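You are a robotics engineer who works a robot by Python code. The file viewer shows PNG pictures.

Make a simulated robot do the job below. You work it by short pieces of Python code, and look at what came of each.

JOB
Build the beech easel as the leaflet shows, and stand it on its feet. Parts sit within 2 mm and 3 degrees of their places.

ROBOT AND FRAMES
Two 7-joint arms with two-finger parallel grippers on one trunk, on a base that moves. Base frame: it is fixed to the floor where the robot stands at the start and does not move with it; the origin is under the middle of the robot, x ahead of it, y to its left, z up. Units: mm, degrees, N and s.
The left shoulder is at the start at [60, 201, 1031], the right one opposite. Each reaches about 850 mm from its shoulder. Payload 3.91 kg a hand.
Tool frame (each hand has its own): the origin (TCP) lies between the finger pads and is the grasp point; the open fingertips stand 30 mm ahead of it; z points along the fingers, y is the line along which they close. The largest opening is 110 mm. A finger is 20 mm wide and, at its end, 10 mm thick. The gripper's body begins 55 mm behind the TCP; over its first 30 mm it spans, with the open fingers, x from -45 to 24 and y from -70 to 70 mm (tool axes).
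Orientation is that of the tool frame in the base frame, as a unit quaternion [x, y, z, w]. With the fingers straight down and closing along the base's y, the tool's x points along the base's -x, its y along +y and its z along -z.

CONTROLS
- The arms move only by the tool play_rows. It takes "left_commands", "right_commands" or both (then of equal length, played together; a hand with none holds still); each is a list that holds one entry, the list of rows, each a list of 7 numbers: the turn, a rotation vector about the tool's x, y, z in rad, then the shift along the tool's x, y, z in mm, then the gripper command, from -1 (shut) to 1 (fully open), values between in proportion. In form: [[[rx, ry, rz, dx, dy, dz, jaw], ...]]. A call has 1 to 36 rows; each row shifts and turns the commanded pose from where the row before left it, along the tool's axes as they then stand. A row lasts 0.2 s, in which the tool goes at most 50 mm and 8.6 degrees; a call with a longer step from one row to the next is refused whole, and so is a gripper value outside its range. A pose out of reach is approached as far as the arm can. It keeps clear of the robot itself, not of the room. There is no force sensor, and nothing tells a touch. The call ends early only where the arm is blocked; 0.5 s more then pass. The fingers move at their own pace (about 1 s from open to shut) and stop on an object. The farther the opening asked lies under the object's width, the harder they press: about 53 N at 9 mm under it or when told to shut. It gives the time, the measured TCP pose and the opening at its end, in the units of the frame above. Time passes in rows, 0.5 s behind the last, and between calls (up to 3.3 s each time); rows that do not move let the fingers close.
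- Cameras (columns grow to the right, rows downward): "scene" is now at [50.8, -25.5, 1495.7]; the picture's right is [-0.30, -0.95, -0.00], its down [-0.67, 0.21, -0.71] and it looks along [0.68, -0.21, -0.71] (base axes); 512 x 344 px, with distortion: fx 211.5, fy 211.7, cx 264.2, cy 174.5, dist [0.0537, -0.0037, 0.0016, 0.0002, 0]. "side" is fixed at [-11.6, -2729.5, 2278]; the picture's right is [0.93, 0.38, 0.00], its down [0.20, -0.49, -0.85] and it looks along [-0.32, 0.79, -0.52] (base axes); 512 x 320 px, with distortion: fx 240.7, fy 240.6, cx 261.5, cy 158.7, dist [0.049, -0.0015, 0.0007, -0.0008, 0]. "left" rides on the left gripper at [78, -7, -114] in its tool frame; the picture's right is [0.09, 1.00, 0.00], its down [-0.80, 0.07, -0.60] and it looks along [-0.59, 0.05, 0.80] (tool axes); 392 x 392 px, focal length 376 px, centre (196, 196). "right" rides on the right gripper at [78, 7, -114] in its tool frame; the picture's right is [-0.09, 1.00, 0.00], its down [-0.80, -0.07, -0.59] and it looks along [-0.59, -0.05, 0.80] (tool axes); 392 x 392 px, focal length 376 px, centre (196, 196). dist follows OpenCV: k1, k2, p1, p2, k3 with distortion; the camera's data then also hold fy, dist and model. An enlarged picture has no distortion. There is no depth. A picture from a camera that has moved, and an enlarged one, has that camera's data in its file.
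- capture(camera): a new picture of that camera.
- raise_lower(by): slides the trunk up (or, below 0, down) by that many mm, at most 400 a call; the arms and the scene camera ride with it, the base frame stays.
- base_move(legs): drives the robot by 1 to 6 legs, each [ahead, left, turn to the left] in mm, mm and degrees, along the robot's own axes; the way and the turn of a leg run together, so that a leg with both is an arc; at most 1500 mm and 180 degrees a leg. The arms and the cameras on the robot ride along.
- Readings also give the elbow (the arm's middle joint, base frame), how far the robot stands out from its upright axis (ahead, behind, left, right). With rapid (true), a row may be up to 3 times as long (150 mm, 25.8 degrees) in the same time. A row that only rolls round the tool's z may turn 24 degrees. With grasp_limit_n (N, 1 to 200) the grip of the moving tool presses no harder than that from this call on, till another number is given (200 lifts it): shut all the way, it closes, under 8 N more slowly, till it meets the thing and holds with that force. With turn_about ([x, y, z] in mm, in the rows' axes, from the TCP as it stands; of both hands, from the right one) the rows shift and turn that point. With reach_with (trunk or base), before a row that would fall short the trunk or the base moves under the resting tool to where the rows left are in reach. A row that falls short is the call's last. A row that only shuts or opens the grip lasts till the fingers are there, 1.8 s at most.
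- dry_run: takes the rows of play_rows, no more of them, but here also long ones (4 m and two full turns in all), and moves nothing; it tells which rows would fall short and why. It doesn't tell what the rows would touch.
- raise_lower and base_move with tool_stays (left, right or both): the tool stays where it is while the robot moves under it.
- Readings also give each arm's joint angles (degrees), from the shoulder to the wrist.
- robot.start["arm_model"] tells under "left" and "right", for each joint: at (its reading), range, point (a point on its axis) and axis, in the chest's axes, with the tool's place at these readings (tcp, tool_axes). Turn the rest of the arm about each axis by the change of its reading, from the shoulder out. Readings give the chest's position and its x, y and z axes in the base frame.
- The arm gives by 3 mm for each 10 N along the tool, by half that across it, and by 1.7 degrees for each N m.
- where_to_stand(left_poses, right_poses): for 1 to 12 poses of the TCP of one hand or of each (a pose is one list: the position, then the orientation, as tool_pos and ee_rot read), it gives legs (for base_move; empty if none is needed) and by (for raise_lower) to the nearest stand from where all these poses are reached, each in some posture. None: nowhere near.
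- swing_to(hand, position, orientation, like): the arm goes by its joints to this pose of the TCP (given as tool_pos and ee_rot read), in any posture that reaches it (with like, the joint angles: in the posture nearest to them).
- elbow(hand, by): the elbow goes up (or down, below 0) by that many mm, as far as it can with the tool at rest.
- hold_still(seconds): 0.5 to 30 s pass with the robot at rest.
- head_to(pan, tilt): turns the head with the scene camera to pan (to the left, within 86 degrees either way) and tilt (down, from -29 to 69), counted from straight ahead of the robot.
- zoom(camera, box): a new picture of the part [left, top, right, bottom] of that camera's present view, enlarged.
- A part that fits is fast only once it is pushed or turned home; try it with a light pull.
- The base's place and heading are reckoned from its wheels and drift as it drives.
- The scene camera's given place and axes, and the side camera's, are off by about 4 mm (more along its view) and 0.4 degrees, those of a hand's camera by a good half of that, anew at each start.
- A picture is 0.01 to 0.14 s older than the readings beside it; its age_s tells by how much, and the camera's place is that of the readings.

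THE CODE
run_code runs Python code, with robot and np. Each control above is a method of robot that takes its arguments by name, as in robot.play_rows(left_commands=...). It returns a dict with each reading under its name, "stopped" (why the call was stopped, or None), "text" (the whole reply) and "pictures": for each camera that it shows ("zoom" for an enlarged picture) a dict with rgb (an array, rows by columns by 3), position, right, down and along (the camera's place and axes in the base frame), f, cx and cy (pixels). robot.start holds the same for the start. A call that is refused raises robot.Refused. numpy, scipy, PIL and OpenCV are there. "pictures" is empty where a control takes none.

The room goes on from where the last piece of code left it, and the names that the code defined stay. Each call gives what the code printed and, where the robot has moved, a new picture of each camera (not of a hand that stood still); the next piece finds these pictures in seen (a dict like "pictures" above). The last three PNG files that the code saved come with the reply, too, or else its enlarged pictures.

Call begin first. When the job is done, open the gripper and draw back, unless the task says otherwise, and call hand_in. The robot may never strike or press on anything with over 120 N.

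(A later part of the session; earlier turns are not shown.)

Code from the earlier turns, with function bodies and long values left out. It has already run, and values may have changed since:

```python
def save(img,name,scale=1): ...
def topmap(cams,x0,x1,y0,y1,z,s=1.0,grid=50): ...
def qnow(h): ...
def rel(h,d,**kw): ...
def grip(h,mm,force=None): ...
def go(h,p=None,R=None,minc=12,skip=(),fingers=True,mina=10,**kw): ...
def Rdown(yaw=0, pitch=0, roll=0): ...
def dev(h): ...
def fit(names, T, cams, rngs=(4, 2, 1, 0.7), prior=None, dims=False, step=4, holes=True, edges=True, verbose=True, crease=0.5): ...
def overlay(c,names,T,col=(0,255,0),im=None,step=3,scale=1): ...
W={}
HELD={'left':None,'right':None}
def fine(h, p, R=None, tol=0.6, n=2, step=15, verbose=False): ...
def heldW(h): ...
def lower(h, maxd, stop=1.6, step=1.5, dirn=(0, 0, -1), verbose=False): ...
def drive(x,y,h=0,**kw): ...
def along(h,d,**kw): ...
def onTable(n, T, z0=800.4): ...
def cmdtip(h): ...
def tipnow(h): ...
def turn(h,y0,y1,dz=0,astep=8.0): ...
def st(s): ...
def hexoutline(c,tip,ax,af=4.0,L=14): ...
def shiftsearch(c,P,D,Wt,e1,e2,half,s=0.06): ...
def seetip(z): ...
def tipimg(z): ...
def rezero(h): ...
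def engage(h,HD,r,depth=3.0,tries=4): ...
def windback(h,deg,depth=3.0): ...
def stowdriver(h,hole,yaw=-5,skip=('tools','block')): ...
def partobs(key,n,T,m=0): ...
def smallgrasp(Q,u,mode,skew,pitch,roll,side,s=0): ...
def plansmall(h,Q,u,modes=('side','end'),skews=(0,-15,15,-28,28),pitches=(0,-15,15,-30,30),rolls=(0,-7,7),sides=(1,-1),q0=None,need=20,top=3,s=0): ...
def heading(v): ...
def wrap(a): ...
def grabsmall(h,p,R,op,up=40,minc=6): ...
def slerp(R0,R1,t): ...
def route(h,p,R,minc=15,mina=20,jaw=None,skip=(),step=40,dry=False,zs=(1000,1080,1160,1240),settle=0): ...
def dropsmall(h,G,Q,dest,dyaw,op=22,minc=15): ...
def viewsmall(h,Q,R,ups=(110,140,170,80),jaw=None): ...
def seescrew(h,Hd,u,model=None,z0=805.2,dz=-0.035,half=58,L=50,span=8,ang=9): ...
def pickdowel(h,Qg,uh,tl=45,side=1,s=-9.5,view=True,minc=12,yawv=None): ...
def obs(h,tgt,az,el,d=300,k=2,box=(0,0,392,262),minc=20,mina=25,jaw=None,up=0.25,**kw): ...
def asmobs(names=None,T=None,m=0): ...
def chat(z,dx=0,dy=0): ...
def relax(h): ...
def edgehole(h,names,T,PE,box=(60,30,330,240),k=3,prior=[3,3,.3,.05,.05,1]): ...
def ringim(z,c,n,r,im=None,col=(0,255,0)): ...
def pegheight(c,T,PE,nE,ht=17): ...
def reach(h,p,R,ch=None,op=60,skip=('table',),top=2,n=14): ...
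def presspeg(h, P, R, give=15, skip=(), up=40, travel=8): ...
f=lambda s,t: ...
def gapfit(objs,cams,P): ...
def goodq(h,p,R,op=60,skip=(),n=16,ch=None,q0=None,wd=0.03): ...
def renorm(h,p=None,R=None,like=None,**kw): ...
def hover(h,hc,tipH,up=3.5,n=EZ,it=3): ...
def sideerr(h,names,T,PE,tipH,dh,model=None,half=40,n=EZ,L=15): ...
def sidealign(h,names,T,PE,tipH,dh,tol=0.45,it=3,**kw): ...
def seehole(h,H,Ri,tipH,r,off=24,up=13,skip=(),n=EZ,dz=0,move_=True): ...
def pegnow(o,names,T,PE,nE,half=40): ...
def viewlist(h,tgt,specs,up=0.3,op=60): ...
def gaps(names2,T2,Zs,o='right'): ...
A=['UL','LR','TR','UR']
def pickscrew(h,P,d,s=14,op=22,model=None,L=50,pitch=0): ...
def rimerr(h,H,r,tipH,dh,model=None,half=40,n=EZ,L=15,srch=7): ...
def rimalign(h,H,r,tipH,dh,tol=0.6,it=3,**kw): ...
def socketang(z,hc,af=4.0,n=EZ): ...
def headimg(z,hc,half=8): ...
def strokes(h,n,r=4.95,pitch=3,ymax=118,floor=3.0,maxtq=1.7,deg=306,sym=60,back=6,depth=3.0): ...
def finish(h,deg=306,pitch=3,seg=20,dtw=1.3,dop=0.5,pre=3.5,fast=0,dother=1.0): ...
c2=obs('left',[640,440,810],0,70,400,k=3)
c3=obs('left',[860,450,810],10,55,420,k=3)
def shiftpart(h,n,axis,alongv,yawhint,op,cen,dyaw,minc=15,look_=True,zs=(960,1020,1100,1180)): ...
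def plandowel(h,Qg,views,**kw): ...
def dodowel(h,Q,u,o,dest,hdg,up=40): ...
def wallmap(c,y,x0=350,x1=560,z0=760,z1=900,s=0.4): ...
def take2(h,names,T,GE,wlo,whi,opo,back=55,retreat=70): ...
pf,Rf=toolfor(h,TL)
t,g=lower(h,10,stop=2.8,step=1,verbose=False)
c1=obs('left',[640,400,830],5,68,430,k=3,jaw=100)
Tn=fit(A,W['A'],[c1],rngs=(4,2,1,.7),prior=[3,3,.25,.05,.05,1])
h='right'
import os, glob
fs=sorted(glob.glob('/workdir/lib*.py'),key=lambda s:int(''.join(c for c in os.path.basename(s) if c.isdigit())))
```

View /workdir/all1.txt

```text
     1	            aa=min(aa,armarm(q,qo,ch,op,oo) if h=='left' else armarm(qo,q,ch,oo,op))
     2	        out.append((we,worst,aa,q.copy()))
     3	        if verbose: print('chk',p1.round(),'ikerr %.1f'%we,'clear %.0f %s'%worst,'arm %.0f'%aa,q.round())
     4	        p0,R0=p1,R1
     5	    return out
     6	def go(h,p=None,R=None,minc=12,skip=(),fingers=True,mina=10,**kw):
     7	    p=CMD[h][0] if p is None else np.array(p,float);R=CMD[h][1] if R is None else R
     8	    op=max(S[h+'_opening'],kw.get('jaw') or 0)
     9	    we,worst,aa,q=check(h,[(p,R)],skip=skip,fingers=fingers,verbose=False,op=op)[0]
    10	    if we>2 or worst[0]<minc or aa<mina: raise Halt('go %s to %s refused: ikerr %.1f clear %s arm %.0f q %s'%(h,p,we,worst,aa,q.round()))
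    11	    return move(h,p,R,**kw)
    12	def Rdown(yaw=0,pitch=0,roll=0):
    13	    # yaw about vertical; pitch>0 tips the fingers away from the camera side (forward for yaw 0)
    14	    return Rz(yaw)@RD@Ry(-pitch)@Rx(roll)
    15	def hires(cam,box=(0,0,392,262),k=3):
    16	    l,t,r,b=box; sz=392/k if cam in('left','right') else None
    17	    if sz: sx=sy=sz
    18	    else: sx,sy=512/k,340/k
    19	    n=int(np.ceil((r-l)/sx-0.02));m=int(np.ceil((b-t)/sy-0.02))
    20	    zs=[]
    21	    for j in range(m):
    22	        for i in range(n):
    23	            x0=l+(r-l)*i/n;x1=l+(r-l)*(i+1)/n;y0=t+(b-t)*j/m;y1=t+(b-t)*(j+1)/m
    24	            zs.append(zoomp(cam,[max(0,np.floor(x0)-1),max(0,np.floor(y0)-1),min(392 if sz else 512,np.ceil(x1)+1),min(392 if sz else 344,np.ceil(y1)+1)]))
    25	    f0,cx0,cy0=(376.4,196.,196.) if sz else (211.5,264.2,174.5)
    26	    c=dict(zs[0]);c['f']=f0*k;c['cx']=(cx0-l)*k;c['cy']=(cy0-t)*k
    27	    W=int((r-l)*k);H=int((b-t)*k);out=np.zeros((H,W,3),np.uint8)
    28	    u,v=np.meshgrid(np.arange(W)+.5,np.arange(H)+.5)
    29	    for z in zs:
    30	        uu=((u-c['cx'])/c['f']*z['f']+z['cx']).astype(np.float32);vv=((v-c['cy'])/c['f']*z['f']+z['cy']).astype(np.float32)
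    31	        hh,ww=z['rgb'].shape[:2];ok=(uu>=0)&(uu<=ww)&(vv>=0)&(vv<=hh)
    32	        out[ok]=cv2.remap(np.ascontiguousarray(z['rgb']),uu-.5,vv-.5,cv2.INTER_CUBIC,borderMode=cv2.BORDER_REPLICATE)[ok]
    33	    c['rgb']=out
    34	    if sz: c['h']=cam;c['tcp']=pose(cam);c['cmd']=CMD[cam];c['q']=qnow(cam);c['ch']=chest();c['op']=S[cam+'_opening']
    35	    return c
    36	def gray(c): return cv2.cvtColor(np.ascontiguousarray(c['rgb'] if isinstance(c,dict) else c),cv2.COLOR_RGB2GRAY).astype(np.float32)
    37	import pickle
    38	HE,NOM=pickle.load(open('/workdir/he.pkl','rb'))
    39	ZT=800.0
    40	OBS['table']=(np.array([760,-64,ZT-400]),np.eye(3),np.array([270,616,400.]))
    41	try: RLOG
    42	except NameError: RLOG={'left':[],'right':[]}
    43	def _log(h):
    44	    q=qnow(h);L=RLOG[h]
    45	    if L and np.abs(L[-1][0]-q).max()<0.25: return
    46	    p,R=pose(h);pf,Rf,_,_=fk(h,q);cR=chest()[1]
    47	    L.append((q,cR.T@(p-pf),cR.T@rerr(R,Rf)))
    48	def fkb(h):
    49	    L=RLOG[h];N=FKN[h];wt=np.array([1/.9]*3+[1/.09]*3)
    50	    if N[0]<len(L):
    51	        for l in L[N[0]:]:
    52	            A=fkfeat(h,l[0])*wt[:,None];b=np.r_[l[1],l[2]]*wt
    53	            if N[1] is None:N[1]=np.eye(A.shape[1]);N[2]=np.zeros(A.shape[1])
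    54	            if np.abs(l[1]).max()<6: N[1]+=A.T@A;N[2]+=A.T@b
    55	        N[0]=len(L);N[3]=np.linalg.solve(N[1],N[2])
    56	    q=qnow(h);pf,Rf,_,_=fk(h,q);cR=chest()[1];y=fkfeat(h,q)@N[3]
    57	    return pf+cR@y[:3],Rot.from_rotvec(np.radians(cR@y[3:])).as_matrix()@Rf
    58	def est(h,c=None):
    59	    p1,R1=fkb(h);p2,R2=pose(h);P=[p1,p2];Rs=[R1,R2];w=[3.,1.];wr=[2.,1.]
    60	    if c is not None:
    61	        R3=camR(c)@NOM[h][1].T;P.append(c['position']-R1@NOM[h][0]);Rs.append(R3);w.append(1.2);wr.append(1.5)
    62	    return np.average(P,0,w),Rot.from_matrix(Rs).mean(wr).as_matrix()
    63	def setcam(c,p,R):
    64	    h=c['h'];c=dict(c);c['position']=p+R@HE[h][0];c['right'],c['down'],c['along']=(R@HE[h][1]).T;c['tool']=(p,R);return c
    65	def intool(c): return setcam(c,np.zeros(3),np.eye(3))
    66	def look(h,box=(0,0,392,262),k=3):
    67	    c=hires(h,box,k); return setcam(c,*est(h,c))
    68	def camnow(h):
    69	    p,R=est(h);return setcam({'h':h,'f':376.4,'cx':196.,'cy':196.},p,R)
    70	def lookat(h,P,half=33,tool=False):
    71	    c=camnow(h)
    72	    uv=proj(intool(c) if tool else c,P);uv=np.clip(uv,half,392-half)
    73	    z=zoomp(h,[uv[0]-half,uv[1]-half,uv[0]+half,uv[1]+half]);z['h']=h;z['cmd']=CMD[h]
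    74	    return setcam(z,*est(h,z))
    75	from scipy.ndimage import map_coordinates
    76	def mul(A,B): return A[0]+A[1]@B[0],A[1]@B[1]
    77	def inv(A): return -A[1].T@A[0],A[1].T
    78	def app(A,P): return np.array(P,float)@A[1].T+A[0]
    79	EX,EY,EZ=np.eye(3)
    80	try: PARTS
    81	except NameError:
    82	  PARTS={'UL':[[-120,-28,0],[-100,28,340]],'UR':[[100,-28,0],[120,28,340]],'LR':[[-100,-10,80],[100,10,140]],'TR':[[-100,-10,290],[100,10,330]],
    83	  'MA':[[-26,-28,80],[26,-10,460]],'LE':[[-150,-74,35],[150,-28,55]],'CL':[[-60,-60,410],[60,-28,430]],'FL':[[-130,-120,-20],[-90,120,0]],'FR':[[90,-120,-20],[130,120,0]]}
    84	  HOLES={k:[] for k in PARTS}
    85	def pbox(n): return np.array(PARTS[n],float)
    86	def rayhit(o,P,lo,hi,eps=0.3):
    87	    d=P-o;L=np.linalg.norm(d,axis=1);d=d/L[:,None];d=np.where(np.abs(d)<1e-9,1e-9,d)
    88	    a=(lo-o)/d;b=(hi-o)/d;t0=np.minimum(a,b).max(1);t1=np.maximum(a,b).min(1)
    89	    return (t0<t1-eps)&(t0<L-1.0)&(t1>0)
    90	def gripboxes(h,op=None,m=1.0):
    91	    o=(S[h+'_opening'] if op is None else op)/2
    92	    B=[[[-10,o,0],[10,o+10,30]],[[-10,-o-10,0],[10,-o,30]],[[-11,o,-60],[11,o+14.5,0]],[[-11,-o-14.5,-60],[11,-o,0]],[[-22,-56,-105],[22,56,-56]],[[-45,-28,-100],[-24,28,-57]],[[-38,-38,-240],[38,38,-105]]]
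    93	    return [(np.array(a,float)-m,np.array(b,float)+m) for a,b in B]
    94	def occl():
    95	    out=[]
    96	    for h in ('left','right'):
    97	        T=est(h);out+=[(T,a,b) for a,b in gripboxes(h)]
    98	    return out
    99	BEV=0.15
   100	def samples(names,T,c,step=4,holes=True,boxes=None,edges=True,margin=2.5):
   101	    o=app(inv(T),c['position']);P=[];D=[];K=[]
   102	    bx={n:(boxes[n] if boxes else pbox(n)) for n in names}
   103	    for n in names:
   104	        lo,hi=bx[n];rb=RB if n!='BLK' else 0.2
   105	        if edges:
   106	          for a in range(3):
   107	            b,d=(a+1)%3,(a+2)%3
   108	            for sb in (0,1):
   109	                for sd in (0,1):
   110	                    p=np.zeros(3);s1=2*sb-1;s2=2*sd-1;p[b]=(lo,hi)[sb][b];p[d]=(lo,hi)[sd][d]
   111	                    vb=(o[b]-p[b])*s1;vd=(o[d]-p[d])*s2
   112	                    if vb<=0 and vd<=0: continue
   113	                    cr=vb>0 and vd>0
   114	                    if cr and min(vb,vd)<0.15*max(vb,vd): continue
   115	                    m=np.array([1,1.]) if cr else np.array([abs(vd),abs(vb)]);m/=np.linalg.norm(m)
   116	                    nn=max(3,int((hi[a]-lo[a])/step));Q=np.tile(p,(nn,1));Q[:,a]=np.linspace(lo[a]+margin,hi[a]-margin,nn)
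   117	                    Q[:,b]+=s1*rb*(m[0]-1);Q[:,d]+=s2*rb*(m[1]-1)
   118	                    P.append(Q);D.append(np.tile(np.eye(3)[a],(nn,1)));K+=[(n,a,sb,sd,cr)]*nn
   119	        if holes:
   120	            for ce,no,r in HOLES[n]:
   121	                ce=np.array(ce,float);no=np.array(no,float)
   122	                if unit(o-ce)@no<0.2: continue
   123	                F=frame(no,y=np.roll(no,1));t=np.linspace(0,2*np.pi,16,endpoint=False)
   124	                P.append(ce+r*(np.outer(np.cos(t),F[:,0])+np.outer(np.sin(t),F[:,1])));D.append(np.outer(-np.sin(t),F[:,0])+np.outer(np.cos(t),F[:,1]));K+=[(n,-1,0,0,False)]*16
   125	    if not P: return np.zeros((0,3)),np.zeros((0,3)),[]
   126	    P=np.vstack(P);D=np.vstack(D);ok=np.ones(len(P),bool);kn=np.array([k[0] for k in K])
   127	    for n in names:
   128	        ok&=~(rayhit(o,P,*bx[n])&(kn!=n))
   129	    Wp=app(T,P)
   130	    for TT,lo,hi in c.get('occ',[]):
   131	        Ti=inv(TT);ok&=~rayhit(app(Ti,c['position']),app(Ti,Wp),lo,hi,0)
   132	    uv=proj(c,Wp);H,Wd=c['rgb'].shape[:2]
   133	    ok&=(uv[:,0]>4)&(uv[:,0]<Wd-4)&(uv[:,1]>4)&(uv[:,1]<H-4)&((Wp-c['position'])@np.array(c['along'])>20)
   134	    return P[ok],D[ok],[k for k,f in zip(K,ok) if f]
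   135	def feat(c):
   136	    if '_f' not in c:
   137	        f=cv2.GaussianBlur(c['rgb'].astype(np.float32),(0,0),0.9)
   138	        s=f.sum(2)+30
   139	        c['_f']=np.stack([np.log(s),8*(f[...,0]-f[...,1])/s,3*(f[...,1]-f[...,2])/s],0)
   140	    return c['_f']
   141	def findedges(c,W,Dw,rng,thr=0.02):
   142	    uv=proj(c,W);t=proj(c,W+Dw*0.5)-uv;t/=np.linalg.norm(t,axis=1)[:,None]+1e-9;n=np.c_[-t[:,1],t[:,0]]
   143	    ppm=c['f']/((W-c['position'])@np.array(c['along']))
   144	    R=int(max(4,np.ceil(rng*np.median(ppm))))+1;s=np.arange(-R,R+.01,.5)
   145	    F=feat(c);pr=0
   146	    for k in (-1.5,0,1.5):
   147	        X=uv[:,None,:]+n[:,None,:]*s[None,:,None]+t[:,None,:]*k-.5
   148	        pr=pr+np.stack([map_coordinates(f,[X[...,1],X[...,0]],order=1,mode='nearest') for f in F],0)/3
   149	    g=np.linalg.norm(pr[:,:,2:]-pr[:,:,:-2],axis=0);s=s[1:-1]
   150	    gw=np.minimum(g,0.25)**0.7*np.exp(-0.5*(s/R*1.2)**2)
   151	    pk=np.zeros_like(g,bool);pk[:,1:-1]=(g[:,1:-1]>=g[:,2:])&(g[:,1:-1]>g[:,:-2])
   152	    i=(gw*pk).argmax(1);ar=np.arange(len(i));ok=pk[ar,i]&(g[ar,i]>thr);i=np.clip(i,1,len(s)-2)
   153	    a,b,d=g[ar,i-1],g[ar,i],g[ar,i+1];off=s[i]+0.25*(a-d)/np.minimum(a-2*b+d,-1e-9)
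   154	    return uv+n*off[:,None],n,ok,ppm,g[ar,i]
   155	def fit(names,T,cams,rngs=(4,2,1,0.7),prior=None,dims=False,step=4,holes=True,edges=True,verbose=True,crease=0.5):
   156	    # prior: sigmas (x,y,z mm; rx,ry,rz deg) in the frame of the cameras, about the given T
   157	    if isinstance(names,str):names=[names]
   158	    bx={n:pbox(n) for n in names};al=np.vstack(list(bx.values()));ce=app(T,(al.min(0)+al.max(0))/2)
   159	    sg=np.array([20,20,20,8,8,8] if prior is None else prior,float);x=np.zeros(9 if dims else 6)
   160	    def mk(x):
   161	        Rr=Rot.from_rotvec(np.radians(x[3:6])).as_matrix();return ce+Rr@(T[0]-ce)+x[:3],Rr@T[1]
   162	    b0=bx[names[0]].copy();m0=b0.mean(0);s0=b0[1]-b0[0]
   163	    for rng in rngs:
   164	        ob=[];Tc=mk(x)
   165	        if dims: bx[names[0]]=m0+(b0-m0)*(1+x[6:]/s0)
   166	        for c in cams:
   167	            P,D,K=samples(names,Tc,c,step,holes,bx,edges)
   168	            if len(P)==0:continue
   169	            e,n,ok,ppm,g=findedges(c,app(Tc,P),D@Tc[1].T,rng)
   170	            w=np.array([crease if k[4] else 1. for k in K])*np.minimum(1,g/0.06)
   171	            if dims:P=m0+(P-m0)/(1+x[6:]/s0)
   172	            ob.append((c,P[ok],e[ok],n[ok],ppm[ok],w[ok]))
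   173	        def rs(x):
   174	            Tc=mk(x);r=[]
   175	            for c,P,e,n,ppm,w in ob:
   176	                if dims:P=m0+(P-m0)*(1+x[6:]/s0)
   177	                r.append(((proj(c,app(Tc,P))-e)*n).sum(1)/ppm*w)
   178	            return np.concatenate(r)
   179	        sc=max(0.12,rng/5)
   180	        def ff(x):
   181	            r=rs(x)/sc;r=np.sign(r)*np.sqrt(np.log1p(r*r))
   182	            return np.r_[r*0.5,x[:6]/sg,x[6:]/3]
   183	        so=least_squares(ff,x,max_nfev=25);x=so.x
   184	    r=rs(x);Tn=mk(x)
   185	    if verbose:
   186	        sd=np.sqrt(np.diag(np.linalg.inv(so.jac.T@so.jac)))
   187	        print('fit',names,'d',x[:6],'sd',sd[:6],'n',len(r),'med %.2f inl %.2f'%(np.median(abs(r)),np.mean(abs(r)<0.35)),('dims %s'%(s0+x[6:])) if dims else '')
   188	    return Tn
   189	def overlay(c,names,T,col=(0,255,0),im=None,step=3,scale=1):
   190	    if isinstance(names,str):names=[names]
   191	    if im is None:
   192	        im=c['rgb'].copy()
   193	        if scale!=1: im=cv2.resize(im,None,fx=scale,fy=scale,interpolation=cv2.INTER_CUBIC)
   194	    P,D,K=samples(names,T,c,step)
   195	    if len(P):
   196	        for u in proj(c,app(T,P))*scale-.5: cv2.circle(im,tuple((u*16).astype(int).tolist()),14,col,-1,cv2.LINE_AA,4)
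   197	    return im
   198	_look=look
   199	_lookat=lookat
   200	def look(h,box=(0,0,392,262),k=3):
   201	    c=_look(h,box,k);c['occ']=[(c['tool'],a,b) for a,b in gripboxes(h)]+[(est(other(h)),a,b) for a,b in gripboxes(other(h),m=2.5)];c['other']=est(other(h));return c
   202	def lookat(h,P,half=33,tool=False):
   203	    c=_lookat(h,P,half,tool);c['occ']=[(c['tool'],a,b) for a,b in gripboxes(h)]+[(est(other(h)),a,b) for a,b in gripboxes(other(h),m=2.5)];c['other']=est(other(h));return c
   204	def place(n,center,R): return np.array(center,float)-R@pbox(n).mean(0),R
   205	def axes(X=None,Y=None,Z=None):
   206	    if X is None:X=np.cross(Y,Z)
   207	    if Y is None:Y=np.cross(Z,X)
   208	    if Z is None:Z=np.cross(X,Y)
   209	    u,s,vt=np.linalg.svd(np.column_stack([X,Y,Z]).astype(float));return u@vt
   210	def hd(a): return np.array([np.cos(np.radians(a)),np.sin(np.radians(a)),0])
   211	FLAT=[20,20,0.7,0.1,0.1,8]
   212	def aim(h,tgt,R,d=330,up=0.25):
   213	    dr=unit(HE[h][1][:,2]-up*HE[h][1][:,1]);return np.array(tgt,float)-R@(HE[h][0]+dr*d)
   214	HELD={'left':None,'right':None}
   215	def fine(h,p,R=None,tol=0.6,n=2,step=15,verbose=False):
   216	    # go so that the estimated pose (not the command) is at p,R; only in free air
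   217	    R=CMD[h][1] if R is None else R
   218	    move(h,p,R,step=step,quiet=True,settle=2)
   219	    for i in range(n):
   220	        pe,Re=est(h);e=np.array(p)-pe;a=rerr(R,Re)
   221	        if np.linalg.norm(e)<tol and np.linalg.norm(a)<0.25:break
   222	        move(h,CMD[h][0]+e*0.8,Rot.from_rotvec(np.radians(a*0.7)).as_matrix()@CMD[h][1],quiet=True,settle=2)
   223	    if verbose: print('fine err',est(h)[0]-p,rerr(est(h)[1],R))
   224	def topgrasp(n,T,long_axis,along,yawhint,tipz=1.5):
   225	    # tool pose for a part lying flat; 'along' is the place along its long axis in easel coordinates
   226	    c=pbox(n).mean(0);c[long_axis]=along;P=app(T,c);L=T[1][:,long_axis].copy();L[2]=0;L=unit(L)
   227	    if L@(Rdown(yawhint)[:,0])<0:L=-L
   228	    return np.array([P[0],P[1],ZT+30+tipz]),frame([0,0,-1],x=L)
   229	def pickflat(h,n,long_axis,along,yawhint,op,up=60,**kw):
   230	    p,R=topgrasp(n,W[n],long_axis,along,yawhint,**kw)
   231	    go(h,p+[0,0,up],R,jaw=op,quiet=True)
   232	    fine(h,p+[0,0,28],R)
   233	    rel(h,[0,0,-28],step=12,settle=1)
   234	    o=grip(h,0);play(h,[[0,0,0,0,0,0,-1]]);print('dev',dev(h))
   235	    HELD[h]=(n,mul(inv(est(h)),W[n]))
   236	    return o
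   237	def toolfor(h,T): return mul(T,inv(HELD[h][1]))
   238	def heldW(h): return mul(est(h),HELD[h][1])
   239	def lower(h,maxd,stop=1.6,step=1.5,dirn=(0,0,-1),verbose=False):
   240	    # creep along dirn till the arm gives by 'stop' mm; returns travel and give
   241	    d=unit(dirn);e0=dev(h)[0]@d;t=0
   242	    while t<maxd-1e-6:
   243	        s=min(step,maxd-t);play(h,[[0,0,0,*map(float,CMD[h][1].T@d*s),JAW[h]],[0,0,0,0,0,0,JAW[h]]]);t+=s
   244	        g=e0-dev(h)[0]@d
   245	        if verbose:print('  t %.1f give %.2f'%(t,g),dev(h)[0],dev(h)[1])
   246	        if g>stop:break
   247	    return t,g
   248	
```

View /workdir/all2.txt

```text
     1	def chestM(): 
     2	    p,R=chest();return p,R
     3	def resync(hs=('left','right')):
     4	    for h in hs: CMD[h]=est(h)
     5	def blank(): save(np.zeros((4,4,3)),'a.png')
     6	def postures(h,p,R,ch=None,n=30,op=110,skip=('table',),top=6):
     7	    rg=_AM[h]['range'];rs=np.random.RandomState(0);out=[]
     8	    for i in range(n):
     9	        q,e=ik(h,np.array(p,float),R,rs.uniform(rg[:,0]*0.7,rg[:,1]*0.7),ch,it=50)
    10	        if e<1:
    11	            m=np.minimum(q-rg[:,0],rg[:,1]-q).min();cl=clearance(h,q,ch,op,skip)
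    12	            out.append((min(m,35)+min(cl[0],60)/2,q,m,cl,fk(h,q,ch)[2][3]))
    13	    out.sort(key=lambda t:-t[0])
    14	    for o in out[:top]: print(o[1].round(),'margin %.0f'%o[2],'clear %.0f %s'%o[3],'elbow',o[4].round())
    15	    return [o[1] for o in out]
    16	def jcheck(h,q1,op=None,skip=(),n=20):
    17	    q0=qnow(h);op=S[h+'_opening'] if op is None else op;w=(1e9,'');aa=1e9;zmin=1e9
    18	    for t in np.linspace(0,1,n):
    19	        q=q0+(np.array(q1)-q0)*t;w=min(w,clearance(h,q,None,op,skip));zmin=min(zmin,fk(h,q)[0][2])
    20	        aa=min(aa,armarm(q,qnow('right')) if h=='left' else armarm(qnow('left'),q))
    21	    return w,aa,zmin
    22	def sswing(h,p,R,like,minc=35,mina=40):
    23	    q,e=ik(h,np.array(p,float),R,like);w,aa,zmin=jcheck(h,q);print('sswing',q.round(),'e %.1f'%e,w,'arm %.0f zmin %.0f'%(aa,zmin))
    24	    if e>1 or w[0]<minc or aa<mina: raise Halt('swing refused')
    25	    return swing(h,p,R,q)
    26	def retf(D):
    27	    # D maps present bench coordinates to corrected ones
    28	    TF['t']=app(D,TF['t']);TF['R']=D[1]@TF['R']
    29	    for h in CMD: CMD[h]=mul(D,CMD[h])
    30	def movecam(c,D):
    31	    c=dict(c);c['position']=app(D,c['position'])
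    32	    for k in ('right','down','along'):c[k]=D[1]@np.array(c[k])
    33	    if 'tool' in c:c['tool']=mul(D,c['tool'])
    34	    if 'other' in c:c['other']=mul(D,c['other'])
    35	    if 'occ' in c:c['occ']=[(mul(D,T),a,b) for T,a,b in c['occ']]
    36	    return c
    37	def rob(p=None,R=None):
    38	    b=baseT();Rb=Rz(b[2]);o=np.array([b[0],b[1],0])
    39	    if R is None: return o+Rb@np.array(p,float)
    40	    return o+Rb@np.array(p,float),Rb@R
    41	def boxpts(names,sp=40):
    42	    if isinstance(names,str):names=[names]
    43	    P=[]
    44	    for n in names:
    45	        lo,hi=pbox(n);P.append(_grid(*[np.linspace(lo[a],hi[a],max(2,int((hi[a]-lo[a])/sp)+1)) for a in range(3)]))
    46	    return np.vstack(P)
    47	def heldpts(h):
    48	    if HELD[h] is None or (isinstance(HELD[h][0],str) and HELD[h][0] not in PARTS): return np.zeros((0,3))
    49	    return app(HELD[h][1],boxpts(HELD[h][0]))
    50	def selfobs(ch=None):
    51	    cp,cR=ch if ch is not None else chest()
    52	    return {'platform':(cp+cR@np.array([15,0,-205.]),cR,np.array([185,297,52.])),'shoulders':(cp+cR@np.array([55,0,-50.]),cR,np.array([70,260,110.])),'neck':(cp+cR@np.array([0,0,200.]),cR,np.array([50,50,330.]))}
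    53	def circfit(c,P,n,r,rngs=(3,1.5,0.7,0.5),fixr=False):
    54	    # circle in the plane through P with normal n
    55	    F=frame(n,y=np.eye(3)[np.abs(n).argmin()]);t=np.linspace(0,2*np.pi,48,endpoint=False);cs=np.c_[np.cos(t),np.sin(t)];x=np.array([0,0,r],float);P=np.array(P,float)
    56	    for rng in rngs:
    57	        Q=P+(x[:2]+x[2]*cs)@F[:,:2].T;D=np.c_[-cs[:,1],cs[:,0]]@F[:,:2].T
    58	        ok0=np.ones(len(Q),bool)
    59	        for TT,lo,hi in c.get('occ',[]):
    60	            Ti=inv(TT);ok0&=~rayhit(app(Ti,c['position']),app(Ti,Q),lo,hi,0)
    61	        e,nn,ok,ppm,g=findedges(c,Q,D,rng);ok&=ok0
    62	        if ok.sum()<10: return P,r,0.
    63	        E=np.array([(onplane(c,u,P,n)-P)@F[:,:2] for u in e[ok]])
    64	        so=least_squares(lambda x:np.r_[np.linalg.norm(E-x[:2],axis=1)-x[2],(x[2]-r)*(20 if fixr else 0.1)],x,loss='cauchy',f_scale=max(0.1,rng/6));x=so.x
    65	    return P+F[:,:2]@x[:2],x[2],float((abs(so.fun[:-1])<0.25).sum()/48)
    66	def darkspot(c,P,n,r,half=12,s=0.2):
    67	    F=frame(n,y=np.eye(3)[np.abs(n).argmin()]);k=int((half+2*r)/s);o=np.array(P,float)-(F[:,0]+F[:,1])*k*s
    68	    g=np.log(gray(rectify([c],o,F[:,0],F[:,1],2*k+1,2*k+1,s))+10)
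    69	    m=int(1.6*r/s);yy,xx=np.mgrid[-m:m+1,-m:m+1];rr=np.hypot(xx,yy)*s;ker=(rr<r)/(rr<r).sum()-((rr>r*1.1)&(rr<r*1.6))/((rr>r*1.1)&(rr<r*1.6)).sum()
    70	    f=cv2.filter2D(g,-1,ker.astype(np.float32));yy,xx=np.mgrid[-k:k+1,-k:k+1];f[np.hypot(xx,yy)*s>half]=1
    71	    v,u=np.unravel_index(f.argmin(),f.shape);return o+F[:,0]*u*s+F[:,1]*v*s
    72	def findhole(c,P,n,r,half=8):
    73	    return circfit(c,darkspot(c,P,n,r,half),n,r,(1.2,0.7,0.5))
    74	def holeE(c,T,P,n,r,half=8):
    75	    Q,rr,q=findhole(c,app(T,P),T[1]@np.array(n,float),r,half);return app(inv(T),Q),round(rr,2),round(q,2)
    76	def gpose(T,P,z,x): return mul(T,(np.array(P,float),frame(z,x=x)))
    77	def along(h,d,**kw): return rel(h,CMD[h][1][:,2]*d,**kw)
    78	def take(h,names,T,G,op,back=45,release=True,opo=None,retreat=60):
    79	    # h takes the thing at pose T from the other hand, with its tool at G
    80	    o=other(h);p,R=G
    81	    go(h,p-R[:,2]*back,R,jaw=op,quiet=True)
    82	    fine(h,p-R[:,2]*back*0.75,R)
    83	    along(h,back*0.75,step=10,settle=1)
    84	    w=grip(h,0);play(h,[[0,0,0,0,0,0,-1]]);print('dev',dev(h),dev(o))
    85	    HELD[h]=(names,mul(inv(est(h)),mul(est(o),HELD[o][1])))
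    86	    if release:
    87	        grip(o,opo or op);HELD[o]=None;along(o,-retreat,step=20,quiet=True)
    88	    return w
    89	def drive2(x,y,h,via=None):
    90	    # shift first (to via), then turn, then shift
    91	    if via is not None: drive(via[0],via[1],baseT()[2])
    92	    return drive(x,y,h)
    93	def search(items,cams,span=25,ang=3,st=1.5,ast=0.5,cen=None):
    94	    # items: list of (names,T); returns the planar shift D that brings the models onto the pictures
    95	    data=[];allP=[]
    96	    for c in cams:
    97	        P=[];Dd=[]
    98	        for names,T in items:
    99	            if isinstance(names,str):names=[names]
   100	            p,d,k=samples(names,T,c,7,holes=False)
   101	            if len(p):P.append(app(T,p));Dd.append(d@T[1].T)
   102	        if not P:continue
   103	        P=np.vstack(P);Dd=np.vstack(Dd);allP.append(P)
   104	        uv=proj(c,P);t=proj(c,P+Dd*.5)-uv;t/=np.linalg.norm(t,axis=1)[:,None]+1e-9;n=np.c_[-t[:,1],t[:,0]]
   105	        ppm=np.median(c['f']/((P-c['position'])@np.array(c['along'])));sg=max(1,0.6*st*ppm)
   106	        F=np.stack([cv2.GaussianBlur(f,(0,0),sg) for f in feat(c)],-1)
   107	        data.append((c,P,n,np.gradient(F,axis=1)*sg,np.gradient(F,axis=0)*sg))
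   108	    cen=np.vstack(allP).mean(0) if cen is None else cen
   109	    g=np.arange(-span,span+.01,st);sh=np.array([[x,y,0] for x in g for y in g]);best=(-1,)
   110	    for a in np.arange(-ang,ang+.01,ast):
   111	        sc=0
   112	        for c,P,n,gx,gy in data:
   113	            Q=((P-cen)@Rz(a).T+cen)[None]+sh[:,None];uv=proj(c,Q.reshape(-1,3)).reshape(len(sh),-1,2).astype(int)
   114	            H,Wd=gx.shape[:2];u=np.clip(uv[...,0],0,Wd-1);v=np.clip(uv[...,1],0,H-1)
   115	            m=np.linalg.norm(gx[v,u]*n[None,:,0:1]+gy[v,u]*n[None,:,1:2],axis=2)
   116	            sc=sc+np.minimum(m,0.15).sum(1)
   117	        i=sc.argmax()
   118	        if sc[i]>best[0]:best=(sc[i],a,sh[i])
   119	    print('search',best[1],best[2]);R=Rz(best[1]);return cen-R@cen+best[2],R
   120	def reloc(cams,names=('BLK',),**kw):
   121	    D=search([(n,W[n]) for n in names],cams,**kw)
   122	    n=names[0];Tn=fit(n,mul(D,W[n]),cams,rngs=(2,1,0.8),prior=[5,5,.5,.05,.05,1],crease=1)
   123	    D=mul(W[n],inv(Tn));a=np.degrees(np.arctan2(D[1][1,0],D[1][0,0]));ce=app(Tn,pbox(n).mean(0));t=app(D,ce)-Rz(a)@ce;t[2]=0
   124	    D=(t,Rz(a));retf(D);print('reloc: turn %.2f'%a,'shift at landmark',app(D,ce)-ce,'base',baseT());return D
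   125	def locate(n,T,cams,span=12,ang=4,prior=FLAT,**kw):
   126	    D=search([(n,T)],cams,span,ang);return fit(n,mul(D,T),cams,rngs=(2,1,0.7),prior=prior,**kw)
   127	def putdown(h,T,op,up=40,back=80,R=None):
   128	    p,R=toolfor(h,T)
   129	    go(h,p+[0,0,up],R,step=25,quiet=True)
   130	    fine(h,p+[0,0,2.5],R)
   131	    t,g=lower(h,7,stop=1.2,step=1);print('touch after',t,'give %.1f'%g)
   132	    if g>1.5: rel(h,[0,0,g-1.0],quiet=True)
   133	    n=HELD[h][0];Tn=heldW(h)
   134	    grip(h,op);HELD[h]=None
   135	    along(h,-back,step=20,quiet=True)
   136	    return Tn
   137	DOWEL=[([(-15,2.9),(-13.8,3.95),(13.8,3.95),(15,2.9)],())]
   138	def basis(d):
   139	    d=unit(d);return frame(d,y=np.eye(3)[np.abs(d).argmin()])
   140	def revsamples(model,P,d,c,step=0.8,srange=None):
   141	    F=basis(d);t=np.linspace(0,2*np.pi,48,endpoint=False);Q=[];D=[]
   142	    for rings,op in model:
   143	        L=np.vstack([np.c_[r*np.cos(t),r*np.sin(t),np.full(48,s)] for s,r in rings]);uv=proj(c,P+L@F.T)
   144	        hl=cv2.convexHull(uv.astype(np.float32),returnPoints=False).ravel()
   145	        for i,j in zip(hl,np.roll(hl,-1)):
   146	            if i//48==j//48 and i//48 in op: continue
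   147	            ln=np.linalg.norm(L[j]-L[i]);n=max(1,int(ln/step))
   148	            for k in range(n):Q.append(L[i]+(L[j]-L[i])*(k+.5)/n);D.append((L[j]-L[i])/ln)
   149	    Q=np.array(Q);D=np.array(D);Wp=P+Q@F.T;ok=np.ones(len(Q),bool)
   150	    for TT,lo,hi in c.get('occ',[]):
   151	        Ti=inv(TT);ok&=~rayhit(app(Ti,c['position']),app(Ti,Wp),lo,hi,0)
   152	    if srange is not None: ok&=(Q[:,2]>=srange[0])&(Q[:,2]<=srange[1])
   153	    uv=proj(c,Wp);H,Wd=c['rgb'].shape[:2];ok&=(uv[:,0]>4)&(uv[:,0]<Wd-4)&(uv[:,1]>4)&(uv[:,1]<H-4)
   154	    return Q[ok],D[ok],F
   155	def fitrev(model,P,d,cams,rngs=(2.5,1.2,0.7,0.5),sp=(5,5,5),sa=5,Rp=None,sad=None,srange=None,verbose=True):
   156	    # prior: sp = sigmas of the shift along the columns of Rp; sa = sigma of the tilt; sad = (direction, sigma) holds the tilt towards that direction
   157	    P0=np.array(P,float);d0=unit(d);Rp=np.eye(3) if Rp is None else Rp;F0=basis(d0);x=np.zeros(5)
   158	    def mk(x): return P0+x[:3],Rot.from_rotvec(F0[:,:2]@np.radians(x[3:])).as_matrix()
   159	    for rng in rngs:
   160	        Pc,Rc=mk(x);ob=[]
   161	        for c in cams:
   162	            Q,D,F=revsamples(model,Pc,Rc@d0,c,srange=srange)
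   163	            if len(Q)==0:continue
   164	            e,n,ok,ppm,g=findedges(c,Pc+Q@F.T,D@F.T,rng)
   165	            ob.append((c,(Q@F.T@Rc)[ok],e[ok],n[ok],ppm[ok],np.minimum(1,g[ok]/0.05)))
   166	        def rs(x):
   167	            Pc,Rc=mk(x);return np.concatenate([((proj(c,Pc+Q@Rc.T)-e)*n).sum(1)/ppm*w for c,Q,e,n,ppm,w in ob])
   168	        sc=max(0.1,rng/5)
   169	        def ff(x):
   170	            r=rs(x)/sc;r=np.sign(r)*np.sqrt(np.log1p(r*r));ex=[] if sad is None else [np.degrees((mk(x)[1]@d0-d0)@sad[0])/sad[1]]
   171	            return np.r_[r*0.5,(Rp.T@x[:3])/np.array(sp,float),x[3:]/sa,ex]
   172	        so=least_squares(ff,x,max_nfev=25);x=so.x
   173	    r=rs(x);Pc,Rc=mk(x)
   174	    if verbose: print('fitrev d',x,'sd',np.sqrt(np.diag(np.linalg.inv(so.jac.T@so.jac))),'n',len(r),'med %.2f inl %.2f'%(np.median(abs(r)),np.mean(abs(r)<0.3)))
   175	    return Pc,Rc@d0
   176	def revoverlay(c,model,P,d,col=(0,255,0),im=None,srange=None):
   177	    im=c['rgb'].copy() if im is None else im;Q,D,F=revsamples(model,np.array(P,float),d,c,1.0,srange)
   178	    if len(Q):
   179	        for u in proj(c,P+Q@F.T)-.5: cv2.circle(im,tuple((u*16).astype(int).tolist()),12,col,-1,cv2.LINE_AA,4)
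   180	    return im
   181	def blob(c,P,half=26,s=0.2):
   182	    P=np.array(P,float);n=int(half/s);o=P-np.array([-1,-1,0])*n*s
   183	    im=rectify([c],o,[0,-1,0],[-1,0,0],2*n+1,2*n+1,s);f=cv2.GaussianBlur(im.astype(np.float32),(0,0),1)
   184	    r=(f[...,0]-f[...,1])/(f.sum(2)+20);val=im.sum(2)>0
   185	    m=cv2.morphologyEx((r>np.median(r[val])+0.02).astype(np.uint8),cv2.MORPH_OPEN,np.ones((5,5)))
   186	    k,lab,st,ce=cv2.connectedComponentsWithStats(m);best=None
   187	    for i in range(1,k):
   188	        a=st[i,4]*s*s;d=np.linalg.norm(ce[i]-n)*s
   189	        if 150<a<450 and (best is None or d<best[0]): best=(d,i,a)
   190	    if best is None: raise Halt('no dowel seen')
   191	    v,u=np.nonzero(lab==best[1]);Q=o+u[:,None]*s*np.array([0,-1,0])+v[:,None]*s*np.array([-1,0,0])
   192	    w,V=np.linalg.eigh(np.cov(Q[:,:2].T));return Q.mean(0),np.r_[V[:,1],0]
   193	ZD=804.6
   194	def seedowel(h,P,half=40):
   195	    z=lookat(h,[P[0],P[1],ZD],half);Q,d=blob(z,[P[0],P[1],ZD])
   196	    Q,d=fitrev(DOWEL,Q,d,[z],sp=(3,3,0.3),sad=(EZ,0.1));d[2]=0
   197	    return Q,unit(d),z
   198	DOWEL=[([(-15,2.75),(-13,3.9),(13,3.9),(15,2.75)],())]
   199	ZD=804.4
   200	def tiltgrasp(Q,u,tilt,s,side=1):
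   201	    # fingers lean so that they point along u and down; the low corner lies under Q+s*u. side=1: camera below, -1: camera above
   202	    u=unit([u[0],u[1],0]);t=np.radians(tilt);z=u*np.sin(t)-EZ*np.cos(t);x=(-u*np.cos(t)-EZ*np.sin(t))*side
   203	    R=frame(z,x=x);A=np.array(Q,float)+u*s;A[2]=ZT+0.4
   204	    return A-R@np.array([10*side,0,30.]),R
   205	def touchdown(h,p,R,back=0.2):
   206	    fine(h,p+[0,0,12],R)
   207	    rel(h,[0,0,-10.5],step=6,quiet=True,settle=1)
   208	    e0=dev(h)[0][2];t,g=lower(h,7,stop=1.7,step=1)
   209	    zt=est(h)[0][2];print('touch: travel',t,'give %.2f'%g,'z-plan %.2f'%(zt-p[2]))
   210	    if g>1.0: rel(h,[0,0,g-0.4+back],quiet=True,settle=1)
   211	    print('xy err',est(h)[0]-p)
   212	def observer(h,tgt,az,el,d=260,up=0.25):
   213	    R=Rdown(az,90-el-(36.4-np.degrees(np.arctan(up))));return aim(h,tgt,R,d,up),R
   214	def toolat(tipW,R,tipH): return np.array(tipW,float)-R@tipH,R
   215	def align(R,a,b):
   216	    # least turn of R so that tool vector a points along b
   217	    v=R@a;ax=np.cross(v,b);s=np.linalg.norm(ax)
   218	    return R if s<1e-9 else Rot.from_rotvec(ax/s*np.arctan2(s,v@b)).as_matrix()@R
   219	def push(h,dirn,maxtravel,maxgive,step=1.5,ref=None,verbose=True,tip=np.zeros(3)):
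   220	    # advance the command until the tip has gone maxtravel, or the arm gives by maxgive
   221	    d=unit(dirn);p0=app(est(h),tip);c0=CMD[h][0].copy();out=[];t=0
   222	    while True:
   223	        play(h,[[0,0,0,*map(float,CMD[h][1].T@d*step),JAW[h]],[0,0,0,0,0,0,JAW[h]]]);t+=step
   224	        v=app(est(h),tip)-p0;a=v@d;g=t-a;out.append((t,a,g,np.linalg.norm(v-a*d),np.linalg.norm(dev(h)[1])))
   225	        if a>=maxtravel or g>=maxgive:break
   226	    if verbose: print('cmd/went/give/side/ang:',' | '.join('%.1f %.1f %.1f %.1f %.1f'%o for o in out))
   227	    return a,g
   228	def relerr(Ta,Tb,P):
   229	    # how far point P (easel coordinates) of Ta lies from that of Tb, and the turn between them
   230	    return app(Ta,P)-app(Tb,P),rerr(Ta[1],Tb[1])
   231	def correct(h,Tnow,Tgoal,gain=1.0,step=8):
   232	    D=mul(Tgoal,inv(Tnow));p,R=mul(D,CMD[h])
   233	    move(h,p,R,step=step,quiet=True,settle=2)
   234	def shifted(T,v): return T[0]+np.array(v,float),T[1]
   235	def crop(c,im,P,half):
   236	
```

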